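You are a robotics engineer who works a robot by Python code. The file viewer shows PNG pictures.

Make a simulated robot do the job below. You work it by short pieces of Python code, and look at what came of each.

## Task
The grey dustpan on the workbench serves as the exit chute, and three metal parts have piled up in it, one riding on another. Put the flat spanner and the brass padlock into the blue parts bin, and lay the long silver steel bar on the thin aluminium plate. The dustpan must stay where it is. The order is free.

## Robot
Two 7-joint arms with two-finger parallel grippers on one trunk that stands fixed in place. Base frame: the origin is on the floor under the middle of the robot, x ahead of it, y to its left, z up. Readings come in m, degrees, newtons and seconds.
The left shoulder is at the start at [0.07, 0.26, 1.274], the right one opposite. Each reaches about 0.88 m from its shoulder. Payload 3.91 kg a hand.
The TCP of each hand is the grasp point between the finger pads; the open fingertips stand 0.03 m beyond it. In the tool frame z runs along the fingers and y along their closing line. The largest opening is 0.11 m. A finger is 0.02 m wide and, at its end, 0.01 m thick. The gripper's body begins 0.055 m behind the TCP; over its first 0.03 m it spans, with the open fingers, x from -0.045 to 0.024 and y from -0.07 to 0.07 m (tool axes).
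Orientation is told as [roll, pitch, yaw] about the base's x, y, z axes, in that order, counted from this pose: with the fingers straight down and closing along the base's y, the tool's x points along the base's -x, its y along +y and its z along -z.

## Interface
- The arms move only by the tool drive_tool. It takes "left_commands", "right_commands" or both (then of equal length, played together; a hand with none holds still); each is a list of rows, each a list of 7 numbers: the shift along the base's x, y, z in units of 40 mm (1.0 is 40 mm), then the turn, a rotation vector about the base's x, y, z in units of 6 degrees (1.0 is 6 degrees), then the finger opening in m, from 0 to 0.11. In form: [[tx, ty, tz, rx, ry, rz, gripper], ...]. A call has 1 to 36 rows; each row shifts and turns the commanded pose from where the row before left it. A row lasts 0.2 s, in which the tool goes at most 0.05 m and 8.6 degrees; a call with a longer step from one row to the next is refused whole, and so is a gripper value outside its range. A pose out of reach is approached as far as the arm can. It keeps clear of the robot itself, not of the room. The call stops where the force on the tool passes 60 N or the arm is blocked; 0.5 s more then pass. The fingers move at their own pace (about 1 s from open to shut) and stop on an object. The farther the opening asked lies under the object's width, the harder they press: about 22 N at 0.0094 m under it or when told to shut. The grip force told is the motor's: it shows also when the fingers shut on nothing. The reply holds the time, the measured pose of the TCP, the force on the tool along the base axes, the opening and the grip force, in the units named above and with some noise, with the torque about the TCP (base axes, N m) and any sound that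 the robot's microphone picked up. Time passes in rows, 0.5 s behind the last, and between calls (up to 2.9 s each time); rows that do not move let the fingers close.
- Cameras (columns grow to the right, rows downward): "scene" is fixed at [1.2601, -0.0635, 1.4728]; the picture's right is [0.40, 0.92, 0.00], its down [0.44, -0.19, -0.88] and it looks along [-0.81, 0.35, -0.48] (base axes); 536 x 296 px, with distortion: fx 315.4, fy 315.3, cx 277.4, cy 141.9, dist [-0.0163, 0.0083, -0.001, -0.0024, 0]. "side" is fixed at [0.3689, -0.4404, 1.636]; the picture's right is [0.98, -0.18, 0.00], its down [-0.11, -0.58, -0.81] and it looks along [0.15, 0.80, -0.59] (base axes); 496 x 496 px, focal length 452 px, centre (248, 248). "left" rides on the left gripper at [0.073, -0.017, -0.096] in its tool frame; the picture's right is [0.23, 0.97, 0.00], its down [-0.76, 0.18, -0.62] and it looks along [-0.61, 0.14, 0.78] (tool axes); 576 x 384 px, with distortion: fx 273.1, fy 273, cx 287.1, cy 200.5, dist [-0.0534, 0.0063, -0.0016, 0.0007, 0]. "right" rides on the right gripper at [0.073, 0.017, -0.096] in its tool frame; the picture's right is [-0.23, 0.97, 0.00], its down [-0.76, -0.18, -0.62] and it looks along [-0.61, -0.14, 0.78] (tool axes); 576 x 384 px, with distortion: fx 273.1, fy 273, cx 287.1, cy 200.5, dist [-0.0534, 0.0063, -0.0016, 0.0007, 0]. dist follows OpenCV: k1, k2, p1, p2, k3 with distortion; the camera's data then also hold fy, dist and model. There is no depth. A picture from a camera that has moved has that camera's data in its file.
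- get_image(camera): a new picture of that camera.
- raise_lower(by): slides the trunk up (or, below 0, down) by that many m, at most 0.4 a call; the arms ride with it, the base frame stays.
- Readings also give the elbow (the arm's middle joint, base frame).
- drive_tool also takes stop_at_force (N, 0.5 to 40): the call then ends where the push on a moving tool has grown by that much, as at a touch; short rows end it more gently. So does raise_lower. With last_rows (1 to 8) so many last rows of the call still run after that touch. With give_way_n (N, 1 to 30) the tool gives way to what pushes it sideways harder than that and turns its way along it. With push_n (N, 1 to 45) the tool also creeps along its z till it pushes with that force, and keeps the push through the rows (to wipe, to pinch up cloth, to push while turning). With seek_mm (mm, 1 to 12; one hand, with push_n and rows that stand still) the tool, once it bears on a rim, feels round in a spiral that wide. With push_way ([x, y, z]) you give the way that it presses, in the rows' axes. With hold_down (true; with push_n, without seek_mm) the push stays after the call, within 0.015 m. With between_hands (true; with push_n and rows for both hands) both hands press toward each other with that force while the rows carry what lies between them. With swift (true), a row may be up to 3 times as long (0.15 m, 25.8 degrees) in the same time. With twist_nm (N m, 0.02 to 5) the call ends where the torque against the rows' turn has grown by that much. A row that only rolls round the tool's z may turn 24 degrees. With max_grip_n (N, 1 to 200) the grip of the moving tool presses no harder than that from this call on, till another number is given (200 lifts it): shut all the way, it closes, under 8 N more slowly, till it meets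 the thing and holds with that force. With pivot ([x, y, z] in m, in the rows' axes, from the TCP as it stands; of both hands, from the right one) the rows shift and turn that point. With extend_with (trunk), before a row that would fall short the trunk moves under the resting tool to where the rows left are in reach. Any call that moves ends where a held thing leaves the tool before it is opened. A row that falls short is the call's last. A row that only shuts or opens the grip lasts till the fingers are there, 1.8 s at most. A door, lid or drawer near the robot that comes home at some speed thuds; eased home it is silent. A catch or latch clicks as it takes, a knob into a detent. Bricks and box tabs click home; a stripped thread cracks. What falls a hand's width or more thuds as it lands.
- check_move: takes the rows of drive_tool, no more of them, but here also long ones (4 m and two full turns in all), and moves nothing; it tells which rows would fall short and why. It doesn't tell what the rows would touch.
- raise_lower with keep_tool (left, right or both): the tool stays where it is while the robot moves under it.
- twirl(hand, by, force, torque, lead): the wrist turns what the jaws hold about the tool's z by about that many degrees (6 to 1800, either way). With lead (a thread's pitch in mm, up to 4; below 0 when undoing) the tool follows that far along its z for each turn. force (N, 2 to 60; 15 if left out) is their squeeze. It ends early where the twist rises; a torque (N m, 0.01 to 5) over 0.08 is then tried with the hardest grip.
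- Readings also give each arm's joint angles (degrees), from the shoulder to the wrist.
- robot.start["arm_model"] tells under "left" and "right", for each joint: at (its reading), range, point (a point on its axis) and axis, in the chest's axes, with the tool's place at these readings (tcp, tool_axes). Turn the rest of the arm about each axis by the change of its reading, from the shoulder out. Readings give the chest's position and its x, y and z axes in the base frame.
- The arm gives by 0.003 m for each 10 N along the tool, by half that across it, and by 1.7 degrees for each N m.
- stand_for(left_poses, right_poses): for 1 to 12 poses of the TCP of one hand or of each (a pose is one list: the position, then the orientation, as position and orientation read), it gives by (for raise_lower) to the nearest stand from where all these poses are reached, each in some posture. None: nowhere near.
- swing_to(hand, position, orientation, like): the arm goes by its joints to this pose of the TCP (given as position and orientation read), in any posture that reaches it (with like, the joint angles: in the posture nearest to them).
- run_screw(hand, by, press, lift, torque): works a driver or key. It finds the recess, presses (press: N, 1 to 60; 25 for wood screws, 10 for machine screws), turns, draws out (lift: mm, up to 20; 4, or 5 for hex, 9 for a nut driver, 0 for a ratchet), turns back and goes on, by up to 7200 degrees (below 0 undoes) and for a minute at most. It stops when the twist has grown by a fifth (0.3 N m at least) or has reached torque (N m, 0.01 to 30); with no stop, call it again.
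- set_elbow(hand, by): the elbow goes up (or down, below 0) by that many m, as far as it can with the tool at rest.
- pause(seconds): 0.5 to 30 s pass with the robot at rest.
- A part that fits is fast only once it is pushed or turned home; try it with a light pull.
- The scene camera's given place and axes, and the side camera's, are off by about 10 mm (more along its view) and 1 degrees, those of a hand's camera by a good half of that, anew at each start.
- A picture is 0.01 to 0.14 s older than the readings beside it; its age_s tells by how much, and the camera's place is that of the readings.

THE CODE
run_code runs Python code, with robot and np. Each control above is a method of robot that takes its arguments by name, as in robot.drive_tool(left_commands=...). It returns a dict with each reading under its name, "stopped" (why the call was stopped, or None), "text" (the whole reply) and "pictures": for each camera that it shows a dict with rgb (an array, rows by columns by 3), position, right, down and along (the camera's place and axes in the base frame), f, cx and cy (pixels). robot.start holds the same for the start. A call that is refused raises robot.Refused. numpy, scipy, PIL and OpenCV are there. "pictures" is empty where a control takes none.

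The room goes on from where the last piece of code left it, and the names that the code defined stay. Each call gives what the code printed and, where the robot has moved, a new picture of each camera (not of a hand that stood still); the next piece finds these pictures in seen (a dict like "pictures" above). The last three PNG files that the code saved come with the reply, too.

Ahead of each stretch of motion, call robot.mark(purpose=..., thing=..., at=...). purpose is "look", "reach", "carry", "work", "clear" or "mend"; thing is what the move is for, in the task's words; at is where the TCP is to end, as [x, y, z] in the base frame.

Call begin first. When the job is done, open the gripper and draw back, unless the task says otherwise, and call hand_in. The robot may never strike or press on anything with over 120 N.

Request:
begin()

```text
The code runs in /workdir/runs/start0.
clock: 0.0
left_position: [0.4442, 0.4511, 1.3423]
left_orientation: [0.0, 0.1, 0.0]
left_contact_force: [-0.5, 0.1, 0.1]
left_moment: [-0.01, -0.02, -0.01]
left_width: 0.1101
left_finger_force: 0.2
left_joint angles: [-16.8, 146.7, 22.8, 91.8, -81.6, 52.9, 116.7]
left_elbow: [0.192, 0.4606, 1.5758]
right_position: [0.3856, -0.0001, 1.3456]
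right_orientation: [0.0, 0.0, 0.0]
right_contact_force: [-0.5, 0.0, 0.2]
right_moment: [0.01, -0.01, 0.01]
right_width: 0.1099
right_finger_force: 0.0
right_joint angles: [147.7, 1.2, -101.0, 95.5, -72.5, 56.4, -172.4]
right_elbow: [0.2791, -0.2397, 1.5901]
trunk travel left (down, up): [-0.784, 0.156]
chest position: [0.0011, -0.001, 1.2739]
chest axes: [[1.0, 0.0, -0.0001], [0.0, 1.0, -0.0002], [0.0001, 0.0002, 1.0]]
at 0 s; pictures: scene, right, left, side
```

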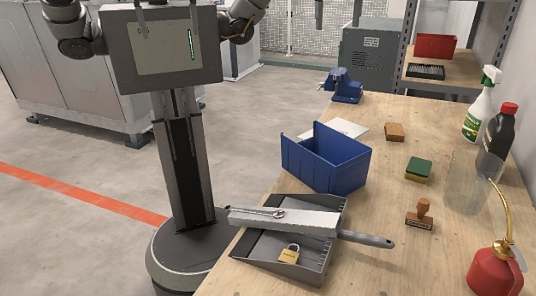

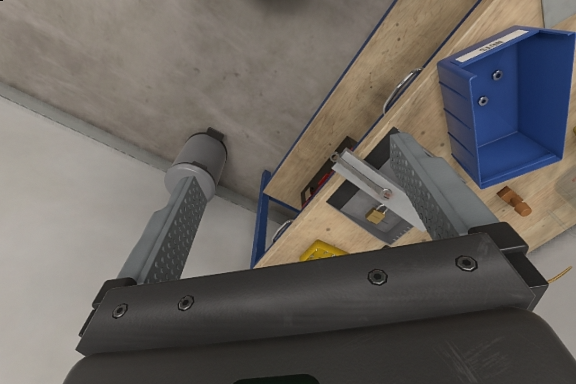

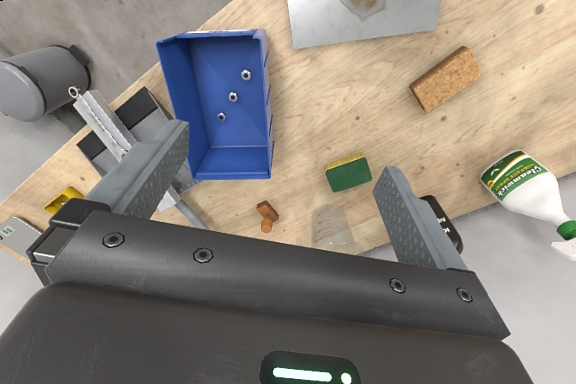

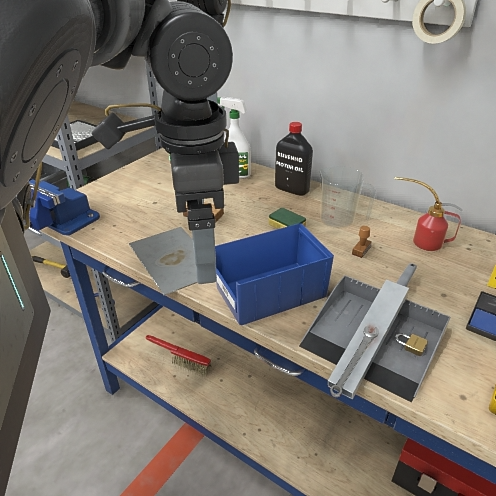

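```python
import cv2
from PIL import Image
P0=robot.start['pictures']
for k,v in P0.items():
    print(k,{a:b for a,b in v.items() if a!='rgb'})
print(robot.start.keys())
print(robot.start['arm_model'])
def crop(pic,x0,y0,x1,y1,s,name,grid=None):
    im=pic['rgb'][y0:y1,x0:x1]
    im=cv2.resize(np.ascontiguousarray(im),None,fx=s,fy=s,interpolation=cv2.INTER_CUBIC)
    if grid:
        for x in range((x0//grid+1)*grid,x1,grid):
            X=int((x-x0+.5)*s); cv2.line(im,(X,0),(X,8),(255,255,0),1); cv2.putText(im,str(x),(X-10,20),0,0.35,(255,255,0),1)
        for y in range((y0//grid+1)*grid,y1,grid):
            Y=int((y-y0+.5)*s); cv2.line(im,(0,Y),(8,Y),(255,255,0),1); cv2.putText(im,str(y),(10,Y+4),0,0.35,(255,255,0),1)
    Image.fromarray(im).save(name)
crop(P0['side'],290,250,460,410,6,'a.png',10)
crop(P0['scene'],215,180,405,296,6,'b.png',10)
crop(P0['right'],310,120,450,260,7,'c.png',10)
```

```text
scene {'position': array([ 1.2601, -0.0635,  1.4728]), 'right': array([0.3969, 0.9179, 0.    ]), 'down': array([ 0.4392, -0.1899, -0.8781]), 'along': array([-0.806 ,  0.3485, -0.4785]), 'f': 315.4, 'cx': 277.4, 'cy': 141.9, 'fy': 315.3, 'dist': array([-0.0163,  0.0083, -0.001 , -0.0024,  0.    ]), 'model': 'radial', 'age_s': 0.048}
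right {'position': array([0.3152, 0.0181, 1.4414]), 'right': array([0.2273, 0.9738, 0.0015]), 'down': array([ 0.7612, -0.1787,  0.6234]), 'along': array([ 0.6074, -0.1406, -0.7819]), 'f': 273.1, 'cx': 287.1, 'cy': 200.5, 'fy': 273.0, 'dist': array([-0.0534,  0.0063, -0.0016,  0.0007,  0.    ]), 'model': 'radial', 'age_s': 0.05}
left {'position': array([0.3713, 0.4333, 1.4403]), 'right': array([-2.259e-01,  9.741e-01, -1.000e-04]), 'down': array([0.7616, 0.1766, 0.6235]), 'along': array([ 0.6074,  0.1408, -0.7818]), 'f': 273.1, 'cx': 287.1, 'cy': 200.5, 'fy': 273.0, 'dist': array([-0.0534,  0.0063, -0.0016,  0.0007,  0.    ]), 'model': 'radial', 'age_s': 0.054}
side {'position': array([ 0.3689, -0.4404,  1.636 ]), 'right': array([ 0.9828, -0.1848,  0.    ]), 'down': array([-0.1082, -0.5753, -0.8107]), 'along': array([ 0.1498,  0.7968, -0.5854]), 'f': 451.9, 'cx': 248.0, 'cy': 248.0, 'age_s': 0.046}
dict_keys(['stopped', 'text', 'clock', 'left_position', 'left_orientation', 'left_contact_force', 'left_moment', 'left_width', 'left_finger_force', 'left_joint angles', 'left_elbow', 'right_position', 'right_orientation', 'right_contact_force', 'right_moment', 'right_width', 'right_finger_force', 'right_joint angles', 'right_elbow', 'trunk travel left (down, up)', 'chest position', 'chest axes', 'pictures', 'arm_model'])
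{'left': {'at': [-16.8, 146.68, 22.79, 91.78, -81.65, 52.91, 116.67], 'range': [[-66.0, 170.0], [-23.0, 147.0], [-147.0, 147.0], [2.0, 144.0], [-84.0, 84.0], [-115.0, 115.0], [-172.0, 172.0]], 'point': [[0.0698, 0.1875, 0.0001], [0.0698, 0.2599, 0.0001], [0.0972, 0.3223, 0.091], [0.1905, 0.4577, 0.3009], [0.4161, 0.3954, 0.3053], [0.4439, 0.4507, 0.2586], [0.4439, 0.4507, 0.2036]], 'axis': [[0.0, -1.0, -0.0002], [0.9573, 0.0001, -0.289], [-0.2415, -0.5492, -0.8], [0.2244, 0.7705, -0.5967], [-0.2706, -0.5389, -0.7977], [-0.8936, 0.4488, -0.0001], [-0.0001, 0.0, 1.0]], 'slides': [False, False, False, False, False, False, False], 'tcp': [0.4439, 0.4507, 0.0686], 'tool_axes': [[-1.0, -0.0001, -0.0001], [-0.0001, 1.0, 0.0], [0.0001, 0.0, -1.0]]}, 'right': {'at': [147.71, 1.23, -101.02, 95.53, -72.53, 56.42, -172.35], 'range': [[-66.0, 170.0], [-23.0, 147.0], [-147.0, 147.0], [2.0, 144.0], [-84.0, 84.0], [-115.0, 115.0], [-172.0, 172.0]], 'point': [[0.0698, -0.188, 0.0], [0.0698, -0.2604, 0.0], [0.1304, -0.2628, 0.096], [0.2772, -0.2381, 0.3173], [0.3222, -0.0087, 0.3048], [0.3862, 0.0, 0.2619], [0.3862, 0.0, 0.2069]], 'axis': [[0.0, -1.0, -0.0002], [0.8455, 0.0001, -0.534], [0.5339, -0.0215, 0.8453], [-0.8277, 0.191, 0.5277], [0.5481, 0.0732, 0.8332], [-0.1335, 0.9911, 0.0008], [0.0002, 0.0008, -1.0]], 'slides': [False, False, False, False, False, False, False], 'tcp': [0.3862, 0.0001, 0.0719], 'tool_axes': [[-1.0, -0.0004, -0.0002], [-0.0004, 1.0, 0.0008], [0.0002, 0.0008, -1.0]]}}
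at 0 s; pictures: a.png, b.png, c.png
```

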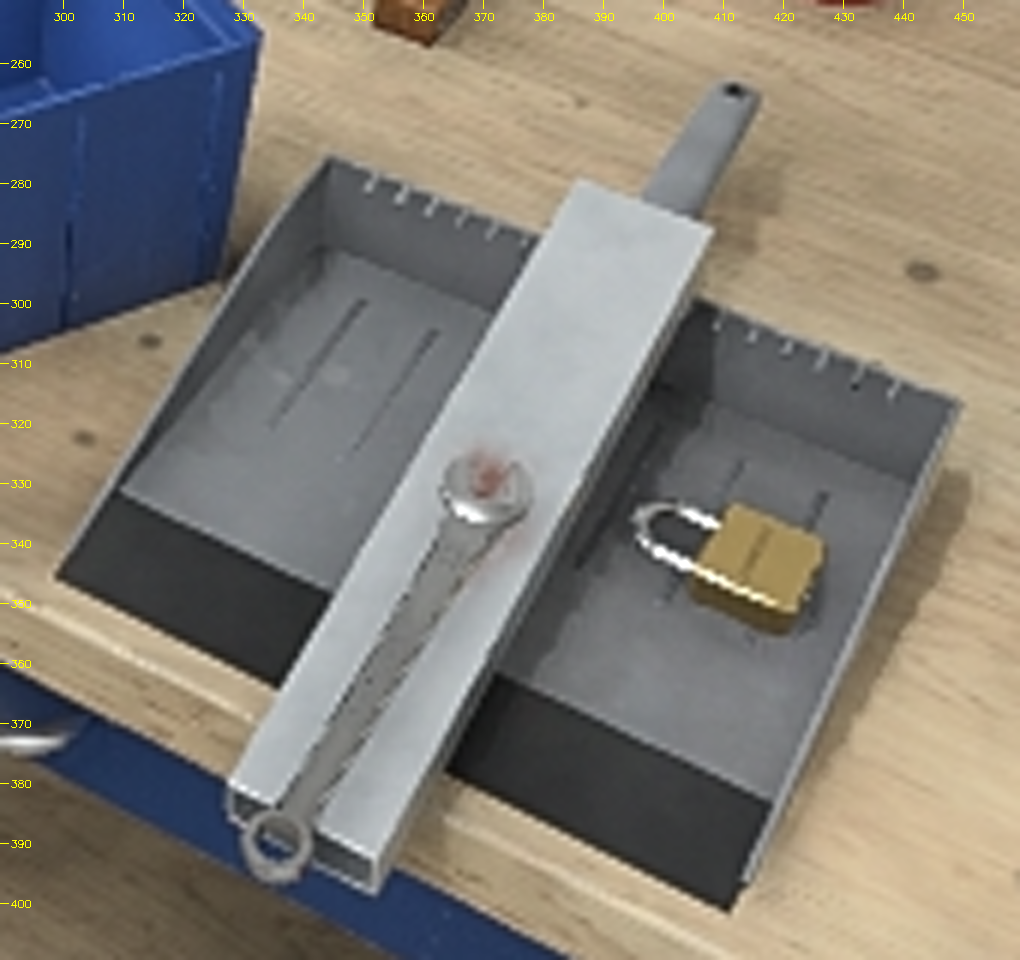

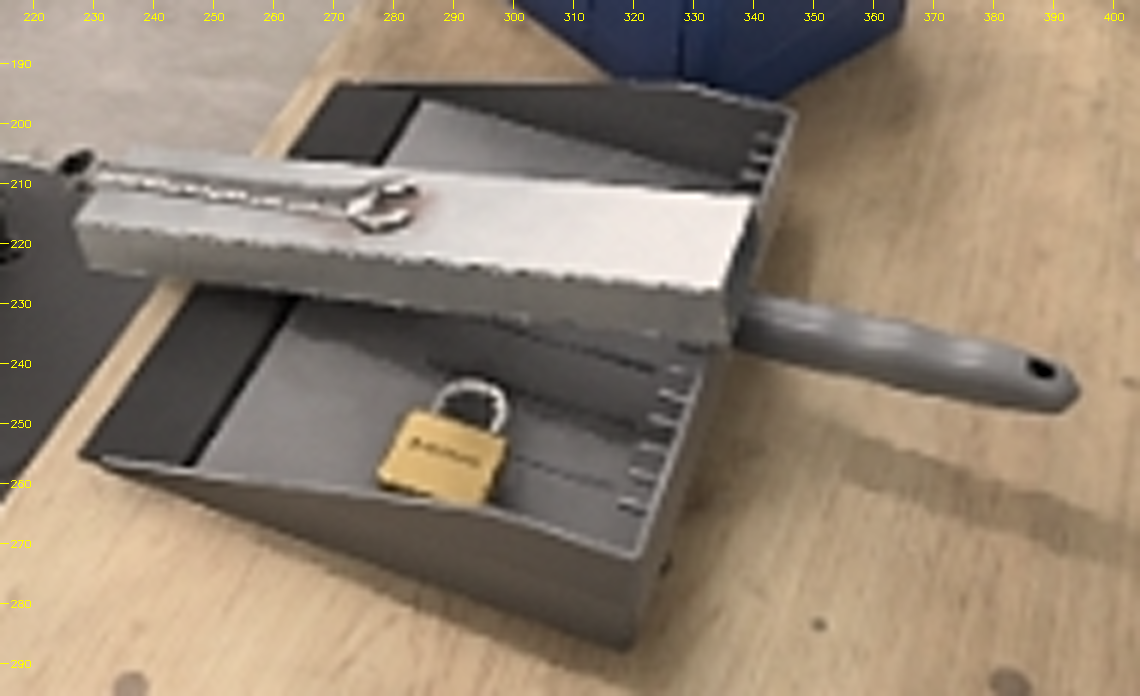

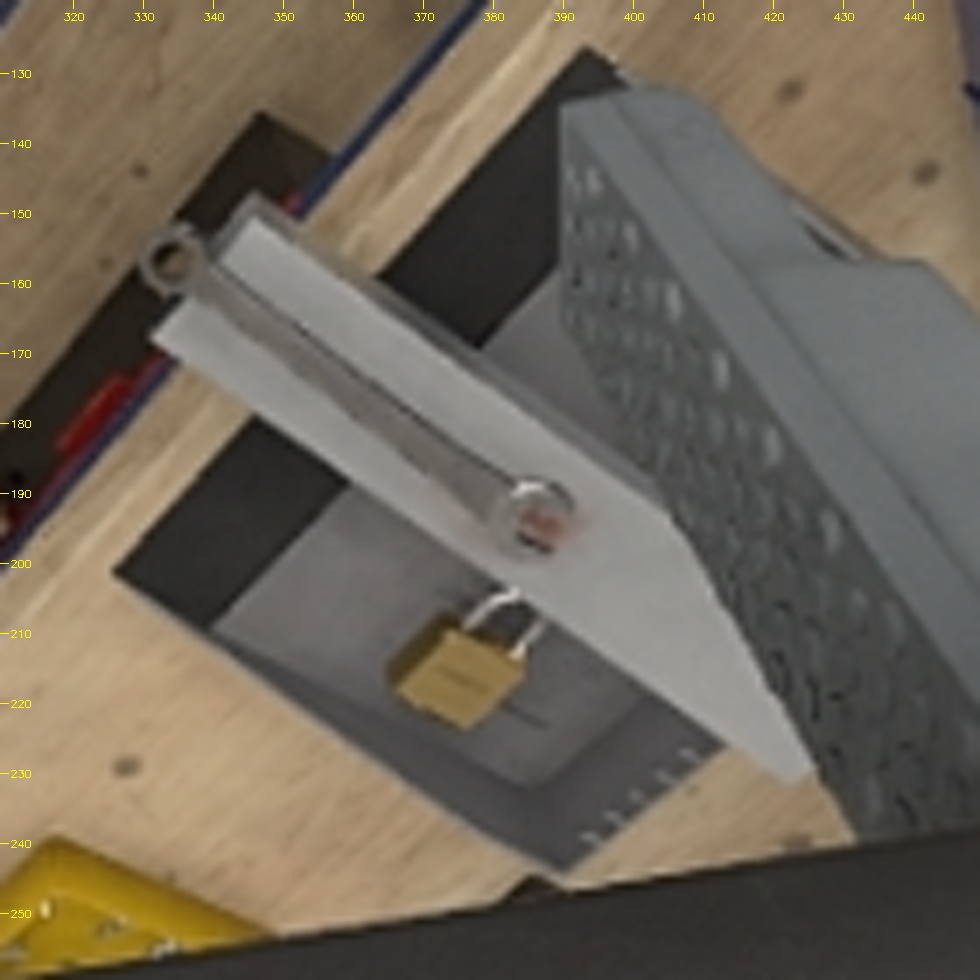

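```python
crop(P0['left'],55,70,225,240,6,'a.png',10)
crop(P0['left'],140,0,460,200,4,'b.png',20)
crop(P0['side'],115,200,345,340,5,'c.png',10)
```

```text
at 0 s; pictures: a.png, b.png, c.png
```

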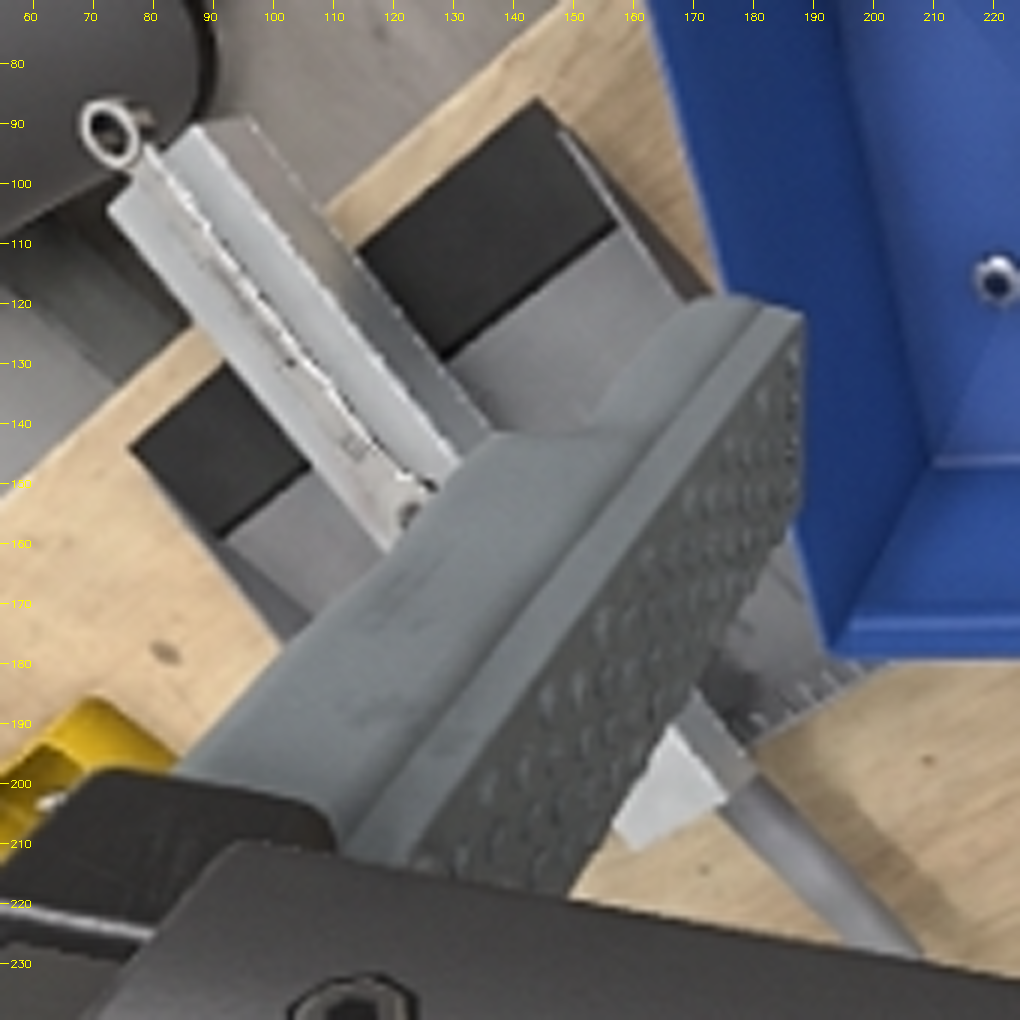

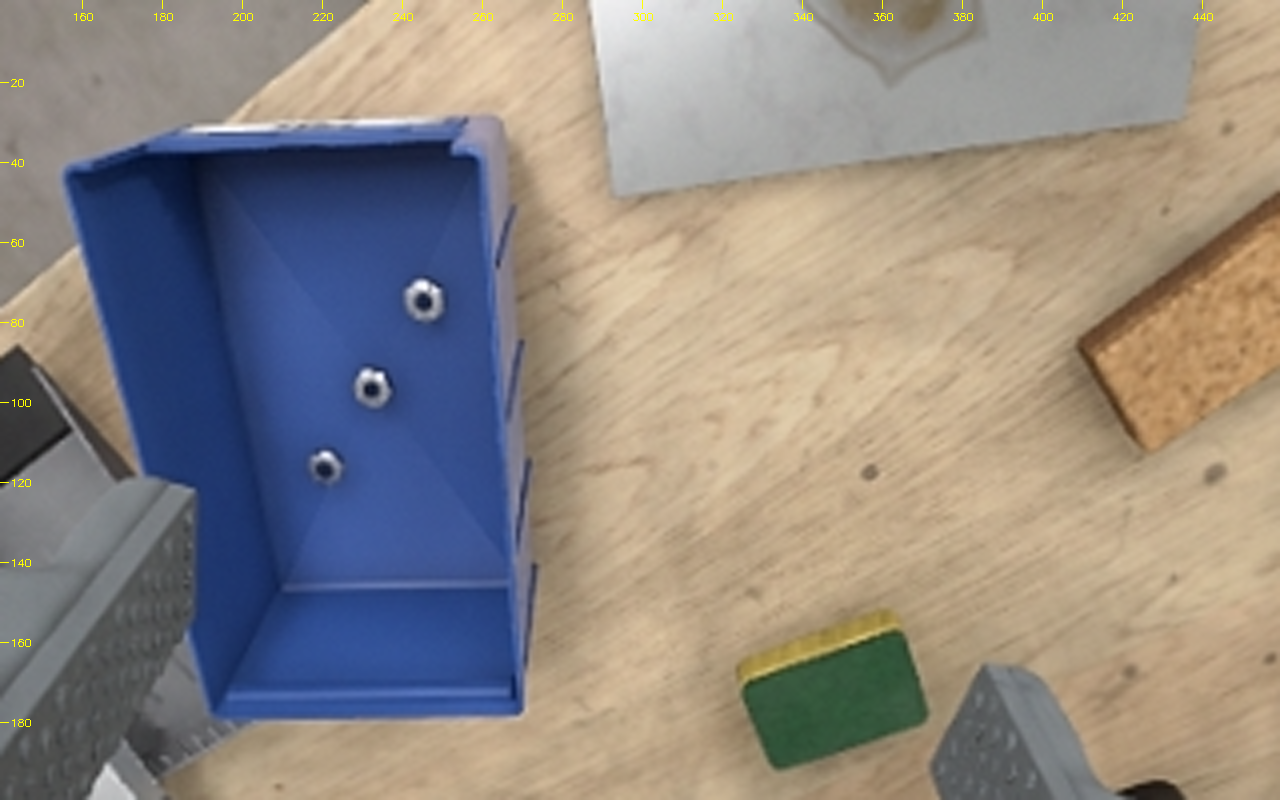

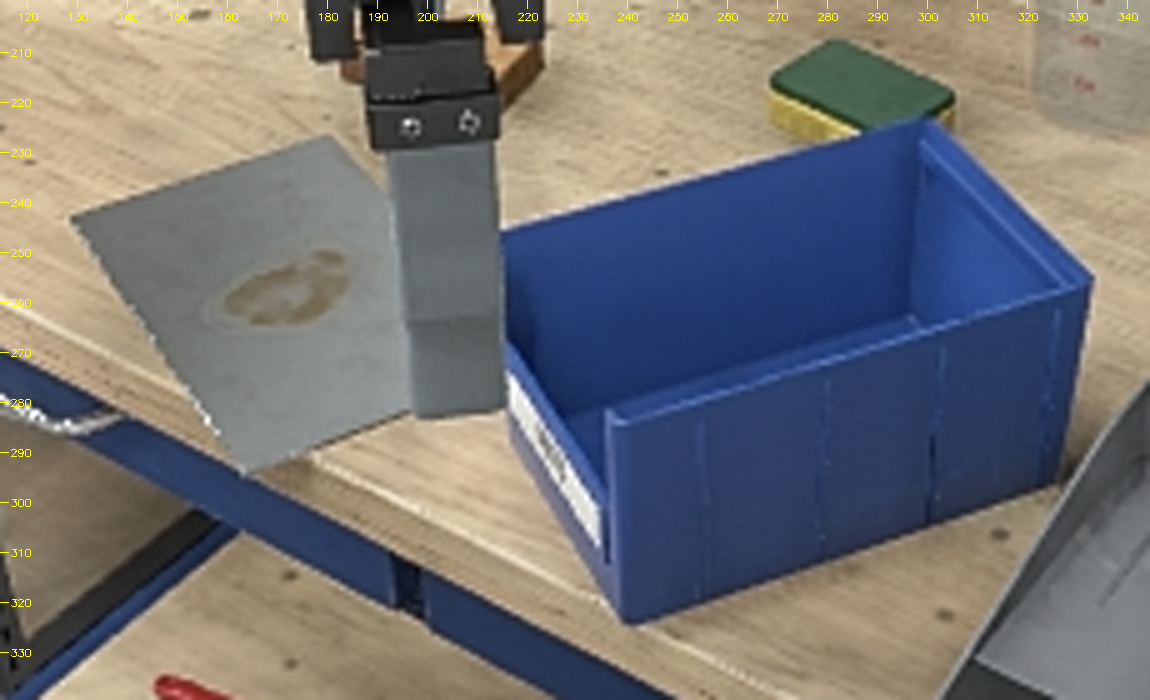

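```python
crop(P0['scene'],265,100,445,235,6,'a.png',10)
crop(P0['right'],420,0,576,225,5,'b.png',10)
crop(P0['side'],0,0,496,496,2,'c.png',50)
```

```text
at 0 s; pictures: a.png, b.png, c.png
```

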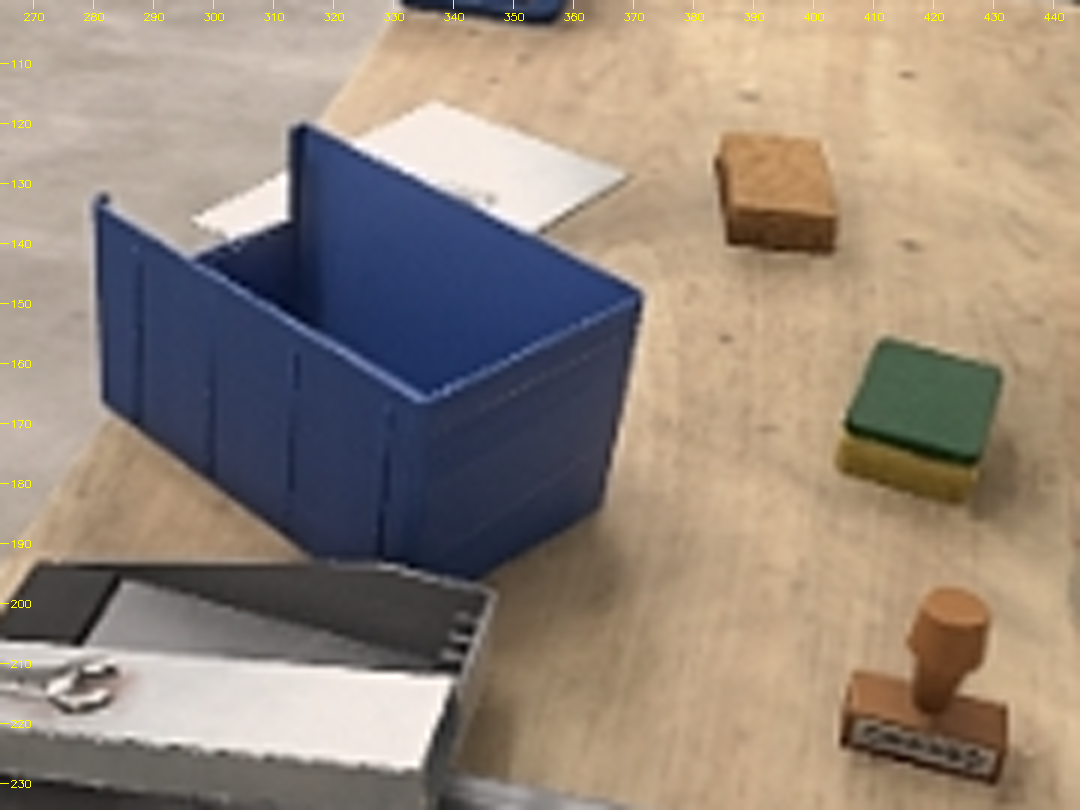

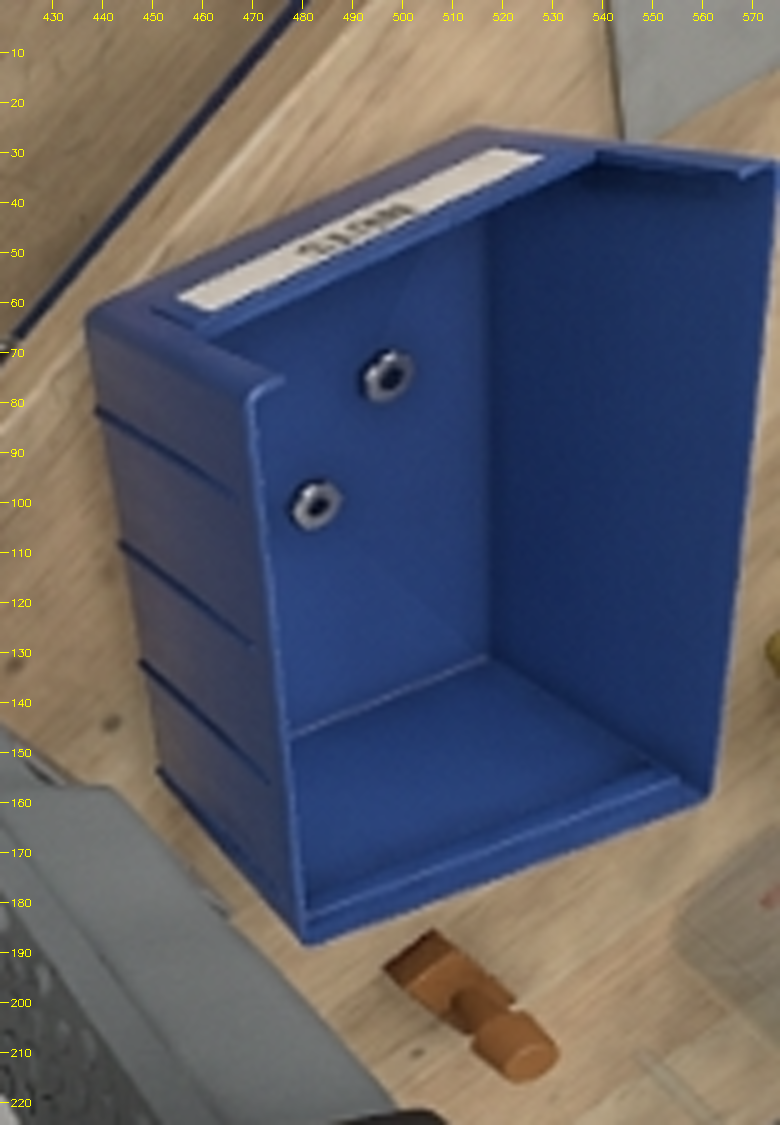

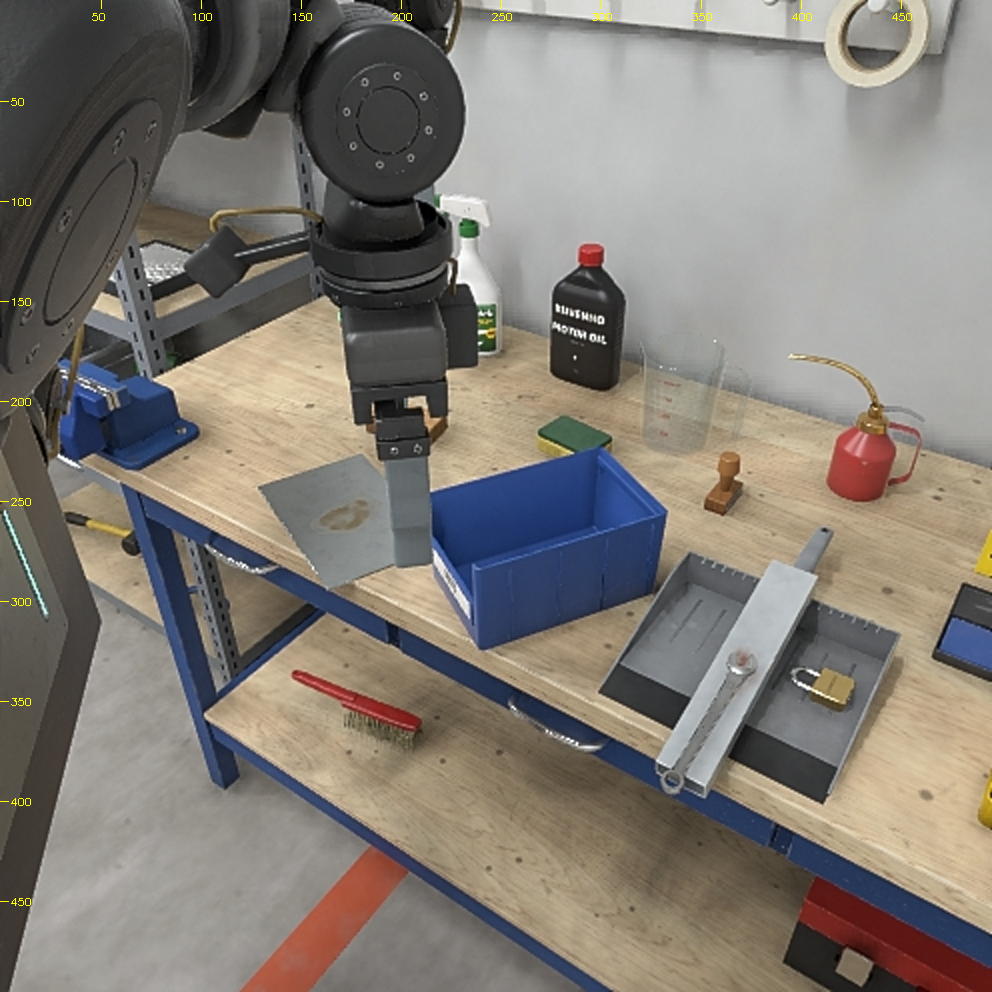

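```python
from scipy.optimize import least_squares
from scipy.spatial.transform import Rotation as Rot
np.set_printoptions(precision=4,suppress=True,linewidth=150)
def mkcam(p):
    R=np.array([p['right'],p['down'],p['along']],float)
    U,_,Vt=np.linalg.svd(R); R=U@Vt
    return dict(R=R,t=np.array(p['position'],float),K=np.array([[p['f'],0,p['cx']],[0,p.get('fy',p['f']),p['cy']],[0,0,1.]]),d=np.array(p.get('dist',np.zeros(5)),float))
def adj(c,x):
    # x: rotation (camera axes), shift (camera axes)
    return dict(R=Rot.from_rotvec(x[:3]).as_matrix()@c['R'],t=c['t']+c['R'].T@x[3:6],K=c['K'],d=c['d'])
def proj(c,X):
    X=np.atleast_2d(np.array(X,float)); Y=(X-c['t'])@c['R'].T
    x=Y[:,0]/Y[:,2];y=Y[:,1]/Y[:,2];r2=x*x+y*y;k1,k2,p1,p2,k3=c['d']
    k=1+k1*r2+k2*r2**2+k3*r2**3
    xd=x*k+2*p1*x*y+p2*(r2+2*x*x);yd=y*k+p1*(r2+2*y*y)+2*p2*x*y
    return np.c_[xd*c['K'][0,0]+c['K'][0,2],yd*c['K'][1,1]+c['K'][1,2]]
def ray(c,uv):
    n=cv2.undistortPoints(np.array([[uv]],float),c['K'],c['d'])[0,0]
    v=c['R'].T@np.array([n[0],n[1],1.]);return v/np.linalg.norm(v)
def onz(c,uv,z):
    v=ray(c,uv);return c['t']+v*(z-c['t'][2])/v[2]
def tri(lst):
    A=np.zeros((3,3));b=np.zeros(3)
    for c,uv in lst:
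        v=ray(c,uv);M=np.eye(3)-np.outer(v,v);A+=M;b+=M@c['t']
    return np.linalg.solve(A,b)
raw={k:mkcam(v) for k,v in P0.items()}
grp={k:k for k in raw}
obs={
'lipL':dict(side=(299,345.3),scene=(270.3,193.3),right=(393.2,126.1),left=(144.2,85.8)),
'lipR':dict(side=(411.2,401.5),scene=(227.8,255.3),right=(325.6,201.1),left=(76,144.2)),
'backL':dict(side=(344.5,275.7),scene=(347,198.3)),
'backR':dict(side=(449.7,316.5),scene=(320.8,272),right=(390.4,244.6)),
'hole':dict(side=(411.7,264.5),scene=(388,241)),
'barNL':dict(side=(327.5,380.3),right=(345.5,150.2),left=(87.2,90.5)),
'barNR':dict(side=(352.5,392.3),scene=(227.2,216.3),right=(331.2,167.6),left=(72.5,104.3)),
'barFL':dict(side=(386,279.3),scene=(340.3,212.5),left=(175.7,202.5)),
'barFR':dict(side=(408.3,287.8),scene=(335.3,228.3),right=(422.8,231.6),left=(160.5,211.2)),
'barNRb':dict(side=(352.2,398.3),scene=(228.7,224.2)),
'barNLb':dict(left=(96.2,89),right=(345.8,146.8),side=(328,386)),
'ring':dict(side=(335.7,390),scene=(227.3,206.7),right=(334.2,156.6),left=(72.8,91.7)),
'binFR':dict(side=(236.9,282.5),scene=(280.8,132.8),right=(469.9,77.5),left=(156.3,42.5)),
'binFL':dict(scene=(314.5,120.2),right=(574.5,32.1),left=(259,36.5)),
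'binBR':dict(side=(333.1,255.5),scene=(334.8,166.7),right=(480.7,188.5),left=(193,179)),
'binBL':dict(side=(300.1,223.1),scene=(371.5,148.3),right=(561.9,158.9),left=(270,178)),
'binFRb':dict(side=(240.1,324.5),scene=(281.8,167),right=(436.9,63.1)),
'nut1':dict(right=(497.1,74.7),left=(245.5,74.5)),
'nut2':dict(right=(482.7,100.3),left=(232.5,96.5)),
'plA':dict(side=(128.5,242.9),scene=(337,116.2)),
'plB':dict(side=(180.1,226.5),scene=(369.5,129),left=(435.8,29)),
'plD':dict(side=(163.1,294.3),scene=(296.3,136)),
'knot1':dict(side=(443.2,294.7),scene=(384.5,293.5)),
'knot2':dict(side=(314.6,306.4),right=(441.8,144.2)),
'knot3':dict(side=(303.5,322.5),right=(422.4,132.5)),
'knot4':dict(side=(462.5,396.8),right=(327.5,229),left=(82,178.2),scene=(236.2,293.7)),
}
def BA(obs,verbose=True):
    G=['scene','side','right','left'];N=list(obs)
    X0=np.array([tri([(raw[c],uv) for c,uv in obs[n].items()]) for n in N])
    def un(x):
        A={g:x[6*i:6*i+6] for i,g in enumerate(G)}
        return A,{k:adj(raw[k],A[grp[k]]) for k in raw},x[24:].reshape(-1,3)
    def res(x):
        A,C,X=un(x);r=[]
        for g in G:
            s=1 if g in('scene','side') else .55
            r+=list(A[g][:3]/np.radians(.7*s))+list(A[g][3:]/(np.array([.006,.006,.01])*s))
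        for n,Xi in zip(N,X):
            for c,uv in obs[n].items(): r+=list((proj(C[c],Xi)[0]-uv)/.6)
        return np.array(r)
    s=least_squares(res,np.r_[np.zeros(24),X0.ravel()],loss='soft_l1',f_scale=2,x_scale=.01)
    A,C,X=un(s.x)
    if verbose:
        for g in G: print(g,np.degrees(A[g][:3]),A[g][3:])
        for n,Xi in zip(N,X): print(n,Xi,{c:round(float(np.linalg.norm(proj(C[c],Xi)[0]-uv)),1) for c,uv in obs[n].items()})
    return A,C,dict(zip(N,X))
A,C,X=BA(obs)
```

```text
scene [0.8733 0.949  0.2321] [-0.0029  0.004   0.004 ]
side [-0.0097  0.4286  0.0733] [0.0007 0.01   0.0113]
right [-0.3226  0.0823 -0.0574] [ 0.0005 -0.0004 -0.0067]
left [0.3595 0.4557 0.4775] [ 0.0002  0.003  -0.0024]
lipL [0.5894 0.1872 0.8951] {'side': 0.5, 'scene': 0.5, 'right': 0.1, 'left': 0.3}
lipR [0.7589 0.0167 0.8951] {'side': 0.2, 'scene': 0.2, 'right': 0.0, 'left': 0.1}
backL [0.7403 0.3387 0.9419] {'side': 0.3, 'scene': 0.3}
backR [0.9107 0.1671 0.943 ] {'side': 0.3, 'scene': 0.2, 'right': 0.2}
hole [0.9054 0.3327 0.9548] {'side': 0.3, 'scene': 0.3}
barNL [0.6161 0.08   0.9097] {'side': 0.1, 'right': 0.2, 'left': 0.2}
barNR [0.6519 0.0441 0.9115] {'side': 0.2, 'scene': 0.2, 'right': 0.4, 'left': 0.1}
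barFL [0.8085 0.2717 0.9746] {'side': 0.1, 'scene': 0.3, 'left': 0.2}
barFR [0.845  0.2363 0.9738] {'side': 0.1, 'scene': 0.4, 'right': 0.3, 'left': 0.6}
barNRb [0.656  0.0464 0.8888] {'side': 0.4, 'scene': 0.5}
barNLb [0.6204 0.084  0.8863] {'left': 0.2, 'right': 0.1, 'side': 0.2}
ring [0.6224 0.0532 0.915 ] {'side': 0.4, 'scene': 0.5, 'right': 0.1, 'left': 0.3}
binFR [0.4736 0.2654 1.0198] {'side': 1.0, 'scene': 0.7, 'right': 0.8, 'left': 0.7}
binFL [0.4373 0.404  1.0201] {'scene': 0.4, 'right': 0.9, 'left': 0.8}
binBR [0.6979 0.3214 1.0194] {'side': 0.1, 'scene': 0.3, 'right': 0.3, 'left': 0.3}
binBL [0.6609 0.4631 1.0203] {'side': 0.3, 'scene': 0.3, 'right': 0.2, 'left': 0.3}
binFRb [0.4785 0.2689 0.8962] {'side': 0.4, 'scene': 0.2, 'right': 0.2}
nut1 [0.5217 0.3823 0.9047] {'right': 0.0, 'left': 0.0}
nut2 [0.5678 0.3632 0.9052] {'right': 0.1, 'left': 0.1}
plA [0.2239 0.6325 0.8999] {'side': 0.3, 'scene': 0.5}
plB [0.3702 0.6919 0.8976] {'side': 0.1, 'scene': 0.2, 'left': 0.1}
plD [0.3125 0.3992 0.8988] {'side': 0.1, 'scene': 0.1}
knot1 [0.9732 0.2806 0.8951] {'side': 0.3, 'scene': 0.2}
knot2 [0.6575 0.2956 0.8955] {'side': 0.1, 'right': 0.1}
knot3 [0.618  0.2499 0.896 ] {'side': 0.0, 'right': 0.0}
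knot4 [0.8585 0.0081 0.8954] {'side': 0.2, 'right': 0.2, 'left': 0.2, 'scene': 0.1}
at 0 s; pictures: none, as the robot has not moved
```

```python
def avg(cam,n=8):
    ps=[robot.get_image(camera=cam)['pictures'][cam] for i in range(n)]
    p=dict(ps[0]);p['rgb']=np.clip(np.mean([q['rgb'].astype(float) for q in ps],0),0,255).astype(np.uint8)
    for k in('position','right','down','along'): p[k]=np.mean([q[k] for q in ps],0)
    return p
PA={k:avg(k) for k in P0}
for k in PA: print(k,PA[k]['position'],PA[k]['along'])
crop(PA['side'],320,315,440,405,10,'a.png',10)
crop(PA['scene'],220,195,320,270,12,'b.png',10)
crop(PA['right'],320,140,410,230,11,'c.png',10)
```

```text
scene [ 1.2601 -0.0635  1.4728] [-0.806   0.3485 -0.4785]
right [0.3152 0.0181 1.4414] [ 0.6074 -0.1406 -0.7819]
left [0.3713 0.4333 1.4403] [ 0.6074  0.1408 -0.7818]
side [ 0.3689 -0.4404  1.636 ] [ 0.1498  0.7968 -0.5854]
at 0 s; pictures: a.png, b.png, c.png
```

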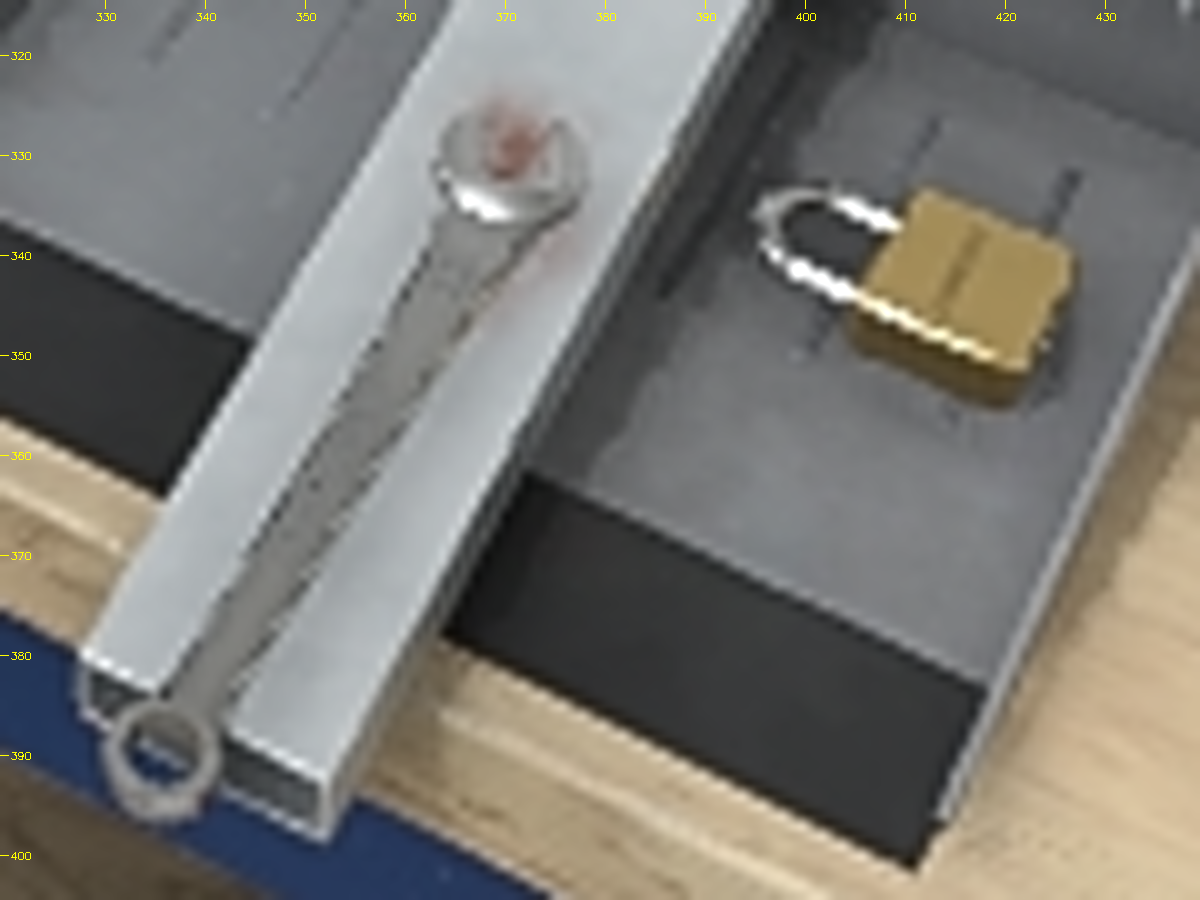

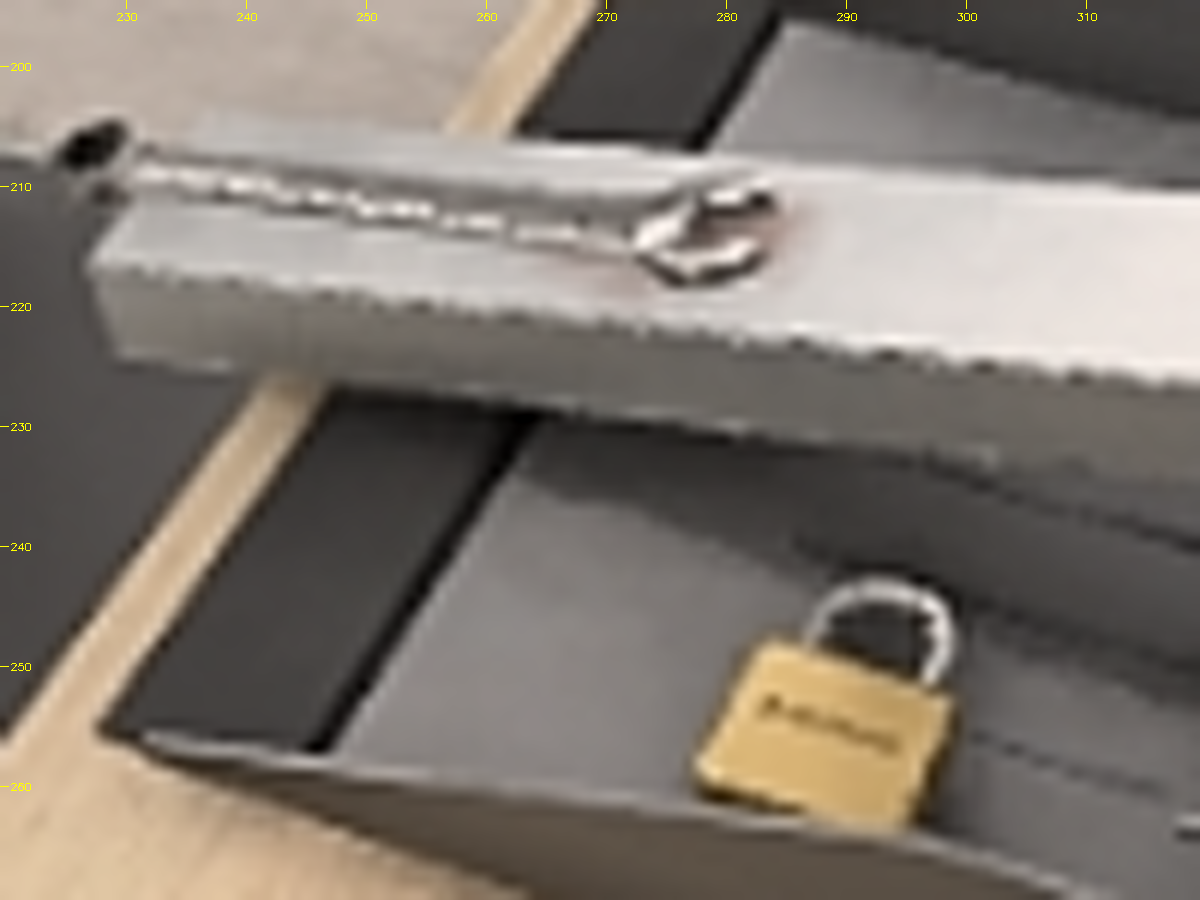

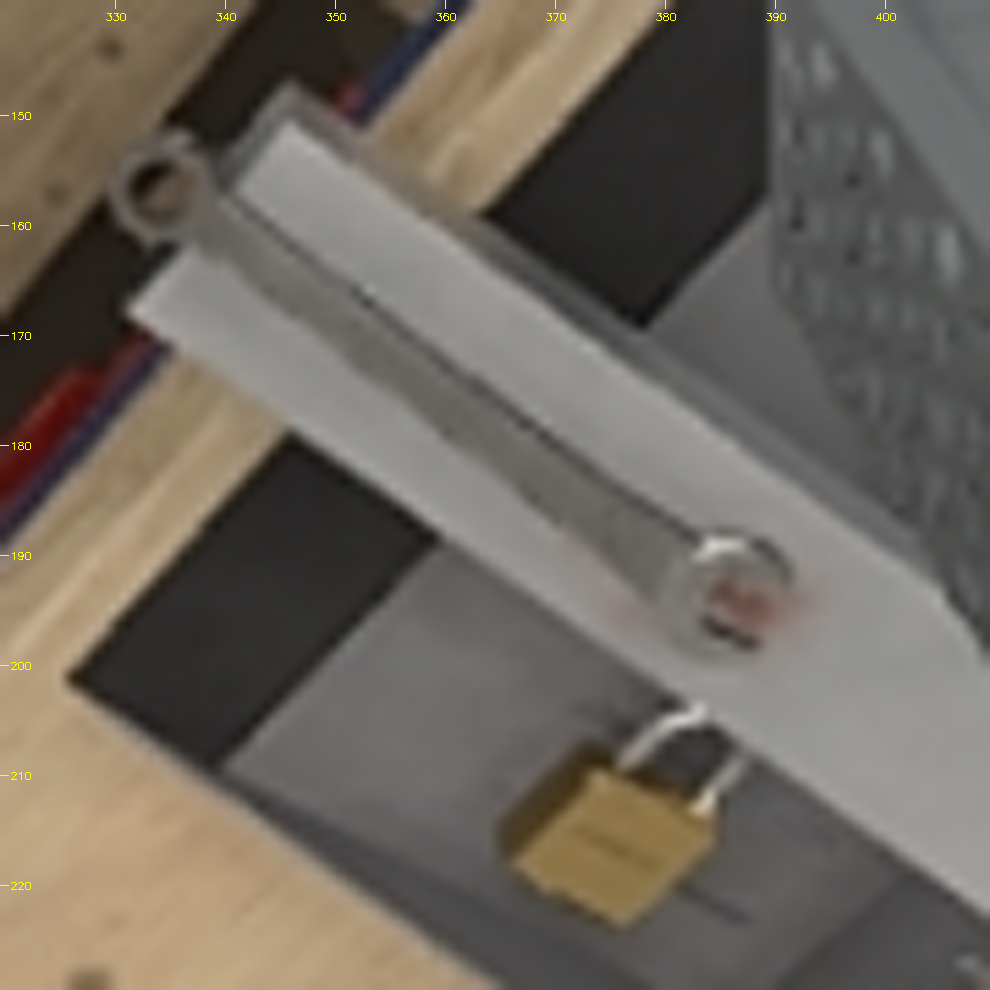

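```python
def S(x,y): return (320+x/10-.5,315+y/10-.5)
def Sc(x,y): return (220+x/12-.5,195+y/12-.5)
def Rr(x,y): return (320+x/11-.5,140+y/11-.5)
obs2={
'lockC':dict(side=S(963,272),scene=Sc(828,727),right=Rr(615,848)),
'lock_sf':dict(side=S(918,187),scene=Sc(957,693),right=Rr(722,833)),
'lock_bf':dict(side=S(1077,245),right=Rr(628,930)),
'lock_bn':dict(side=S(1022,370),scene=Sc(697,765),right=Rr(508,865)),
'lock_sn':dict(side=S(853,297),scene=Sc(765,640),right=Rr(597,765)),
'shackle':dict(side=S(763,212),scene=Sc(895,588),right=Rr(722,715)),
'jaw':dict(side=S(512,160),scene=Sc(712,228),right=Rr(728,597)),
}
for n,o in obs2.items():
    Xi=tri([(C[c],uv) for c,uv in o.items()]);X[n]=Xi
    print(n,Xi,{c:round(float(np.linalg.norm(proj(C[c],Xi)[0]-uv)),1) for c,uv in o.items()})
def unit(v): v=np.array(v,float);return v/np.linalg.norm(v)
bt=(X['barNL']+X['barNR']+X['barFL']+X['barFR'])/4
bu=unit(X['barFL']+X['barFR']-X['barNL']-X['barNR']);bv=unit(np.cross([0,0,1],bu));bn=np.cross(bu,bv)
Bm=np.array([bu,bv,bn]);print(bt,Bm,np.degrees(np.arctan2(bu[1],bu[0])),np.degrees(np.arcsin(bu[2])))
for n in['barNL','barNR','barFL','barFR','barNRb','barNLb','ring','jaw','lipL','lipR','backL','backR']:print(n,Bm@(X[n]-bt))
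def ortho(pic,c,o,u,v,ur,vr,res=.0004):
    us=np.arange(ur[0],ur[1],res);vs=np.arange(vr[1],vr[0],-res)
    U,V=np.meshgrid(us,vs);Pn=np.array(o)+U[...,None]*np.array(u)+V[...,None]*np.array(v)
    uv=proj(c,Pn.reshape(-1,3)).reshape(*U.shape,2).astype(np.float32)
    return cv2.remap(np.ascontiguousarray(pic['rgb']),uv[...,0],uv[...,1],cv2.INTER_CUBIC)
ims=[ortho(PA[k],C[k],bt+.004*bn,bu,bv,(-.18,.04),(-.03,.03),.0002) for k in['side','right','left','scene']]
Image.fromarray(np.vstack(ims)).save('a.png')
ims=[ortho(PA[k],C[k],[0,0,.897],[1,0,0],[0,1,0],(.1,1.0),(-.05,.85),.0012) for k in['side','left']]
Image.fromarray(np.hstack(ims)).save('b.png')
AM=robot.start['arm_model']
def fk(h,q,allp=False):
    m=AM[h];R=np.eye(3);t=np.zeros(3);pts=[]
    for i in range(7):
        a=np.array(m['axis'][i]);p=np.array(m['point'][i]);pts.append(R@p+t)
        Ri=Rot.from_rotvec(unit(a)*np.radians(q[i]-m['at'][i])).as_matrix()
        t=R@(p-Ri@p)+t;R=R@Ri
    P=R@np.array(m['tcp'])+t;T=R@np.array(m['tool_axes']).T
    return (P,T,np.array(pts)) if allp else (P,T)
for e in[2,10,20,30,45,60,90]:
  for q5 in [0,60]:
    P,T,pts=fk('left',[90,0,0,e,q5,0,0],True);print(e,q5,np.linalg.norm(pts[5]-pts[1]),np.linalg.norm(P-pts[1]))
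```

```text
lockC [0.8253 0.1369 0.9139] {'side': 0.1, 'scene': 0.1, 'right': 0.0}
lock_sf [0.8273 0.1619 0.9133] {'side': 0.3, 'scene': 0.1, 'right': 0.2}
lock_bf [0.8515 0.1387 0.9154] {'side': 0.1, 'right': 0.0}
lock_bn [0.8246 0.1111 0.914 ] {'side': 0.3, 'scene': 0.2, 'right': 0.1}
lock_sn [0.8004 0.1349 0.9121] {'side': 0.6, 'scene': 0.2, 'right': 0.4}
shackle [0.7952 0.1644 0.908 ] {'side': 0.4, 'scene': 0.1, 'right': 0.2}
jaw [0.7282 0.1549 0.9465] {'side': 0.3, 'scene': 0.2, 'right': 0.2}
[0.7304 0.158  0.9424] [[ 0.69    0.687   0.2278]
 [-0.7056  0.7086  0.    ]
 [-0.1614 -0.1607  0.9737]] 44.87643834357441 13.167827867172164
barNL [-0.1399  0.0254 -0.0009]
barNR [-0.1395 -0.0254  0.0009]
barFL [0.1393 0.0254 0.0005]
barFR [ 0.14   -0.0254 -0.0005]
barNRb [-0.1403 -0.0267 -0.0223]
barNLb [-0.1396  0.0251 -0.025 ]
ring [-0.1527  0.0019  0.0075]
jaw [-0.0028 -0.0007  0.0048]
lipL [-0.088   0.1201 -0.028 ]
lipR [-0.0882 -0.1203 -0.028 ]
backL [ 0.1308  0.1211 -0.0312]
backR [ 0.1308 -0.1208 -0.03  ]
2 0 0.6889705414906593 0.8789433713430146
2 60 0.6536440725612332 0.7803472874155376
10 0 0.6908132508479375 0.8801288618939678
10 60 0.6556572286205933 0.7818881171339196
20 0 0.6884310197043351 0.8756960148378259
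20 60 0.6538493174332741 0.7789306083277839
30 0 0.6808618801627475 0.8647270341944995
30 60 0.6472527581940078 0.7705760155403814
45 0 0.6599236831625754 0.8362261847995339
45 60 0.6285129038010477 0.7481166001738695
60 0 0.6278284541802727 0.7937502467978426
60 60 0.5994954852736014 0.7142090309574188
90 0 0.5326480459999221 0.6702740490599394
90 60 0.5131245141318028 0.6155017529039808
at 0 s; pictures: a.png, b.png
```

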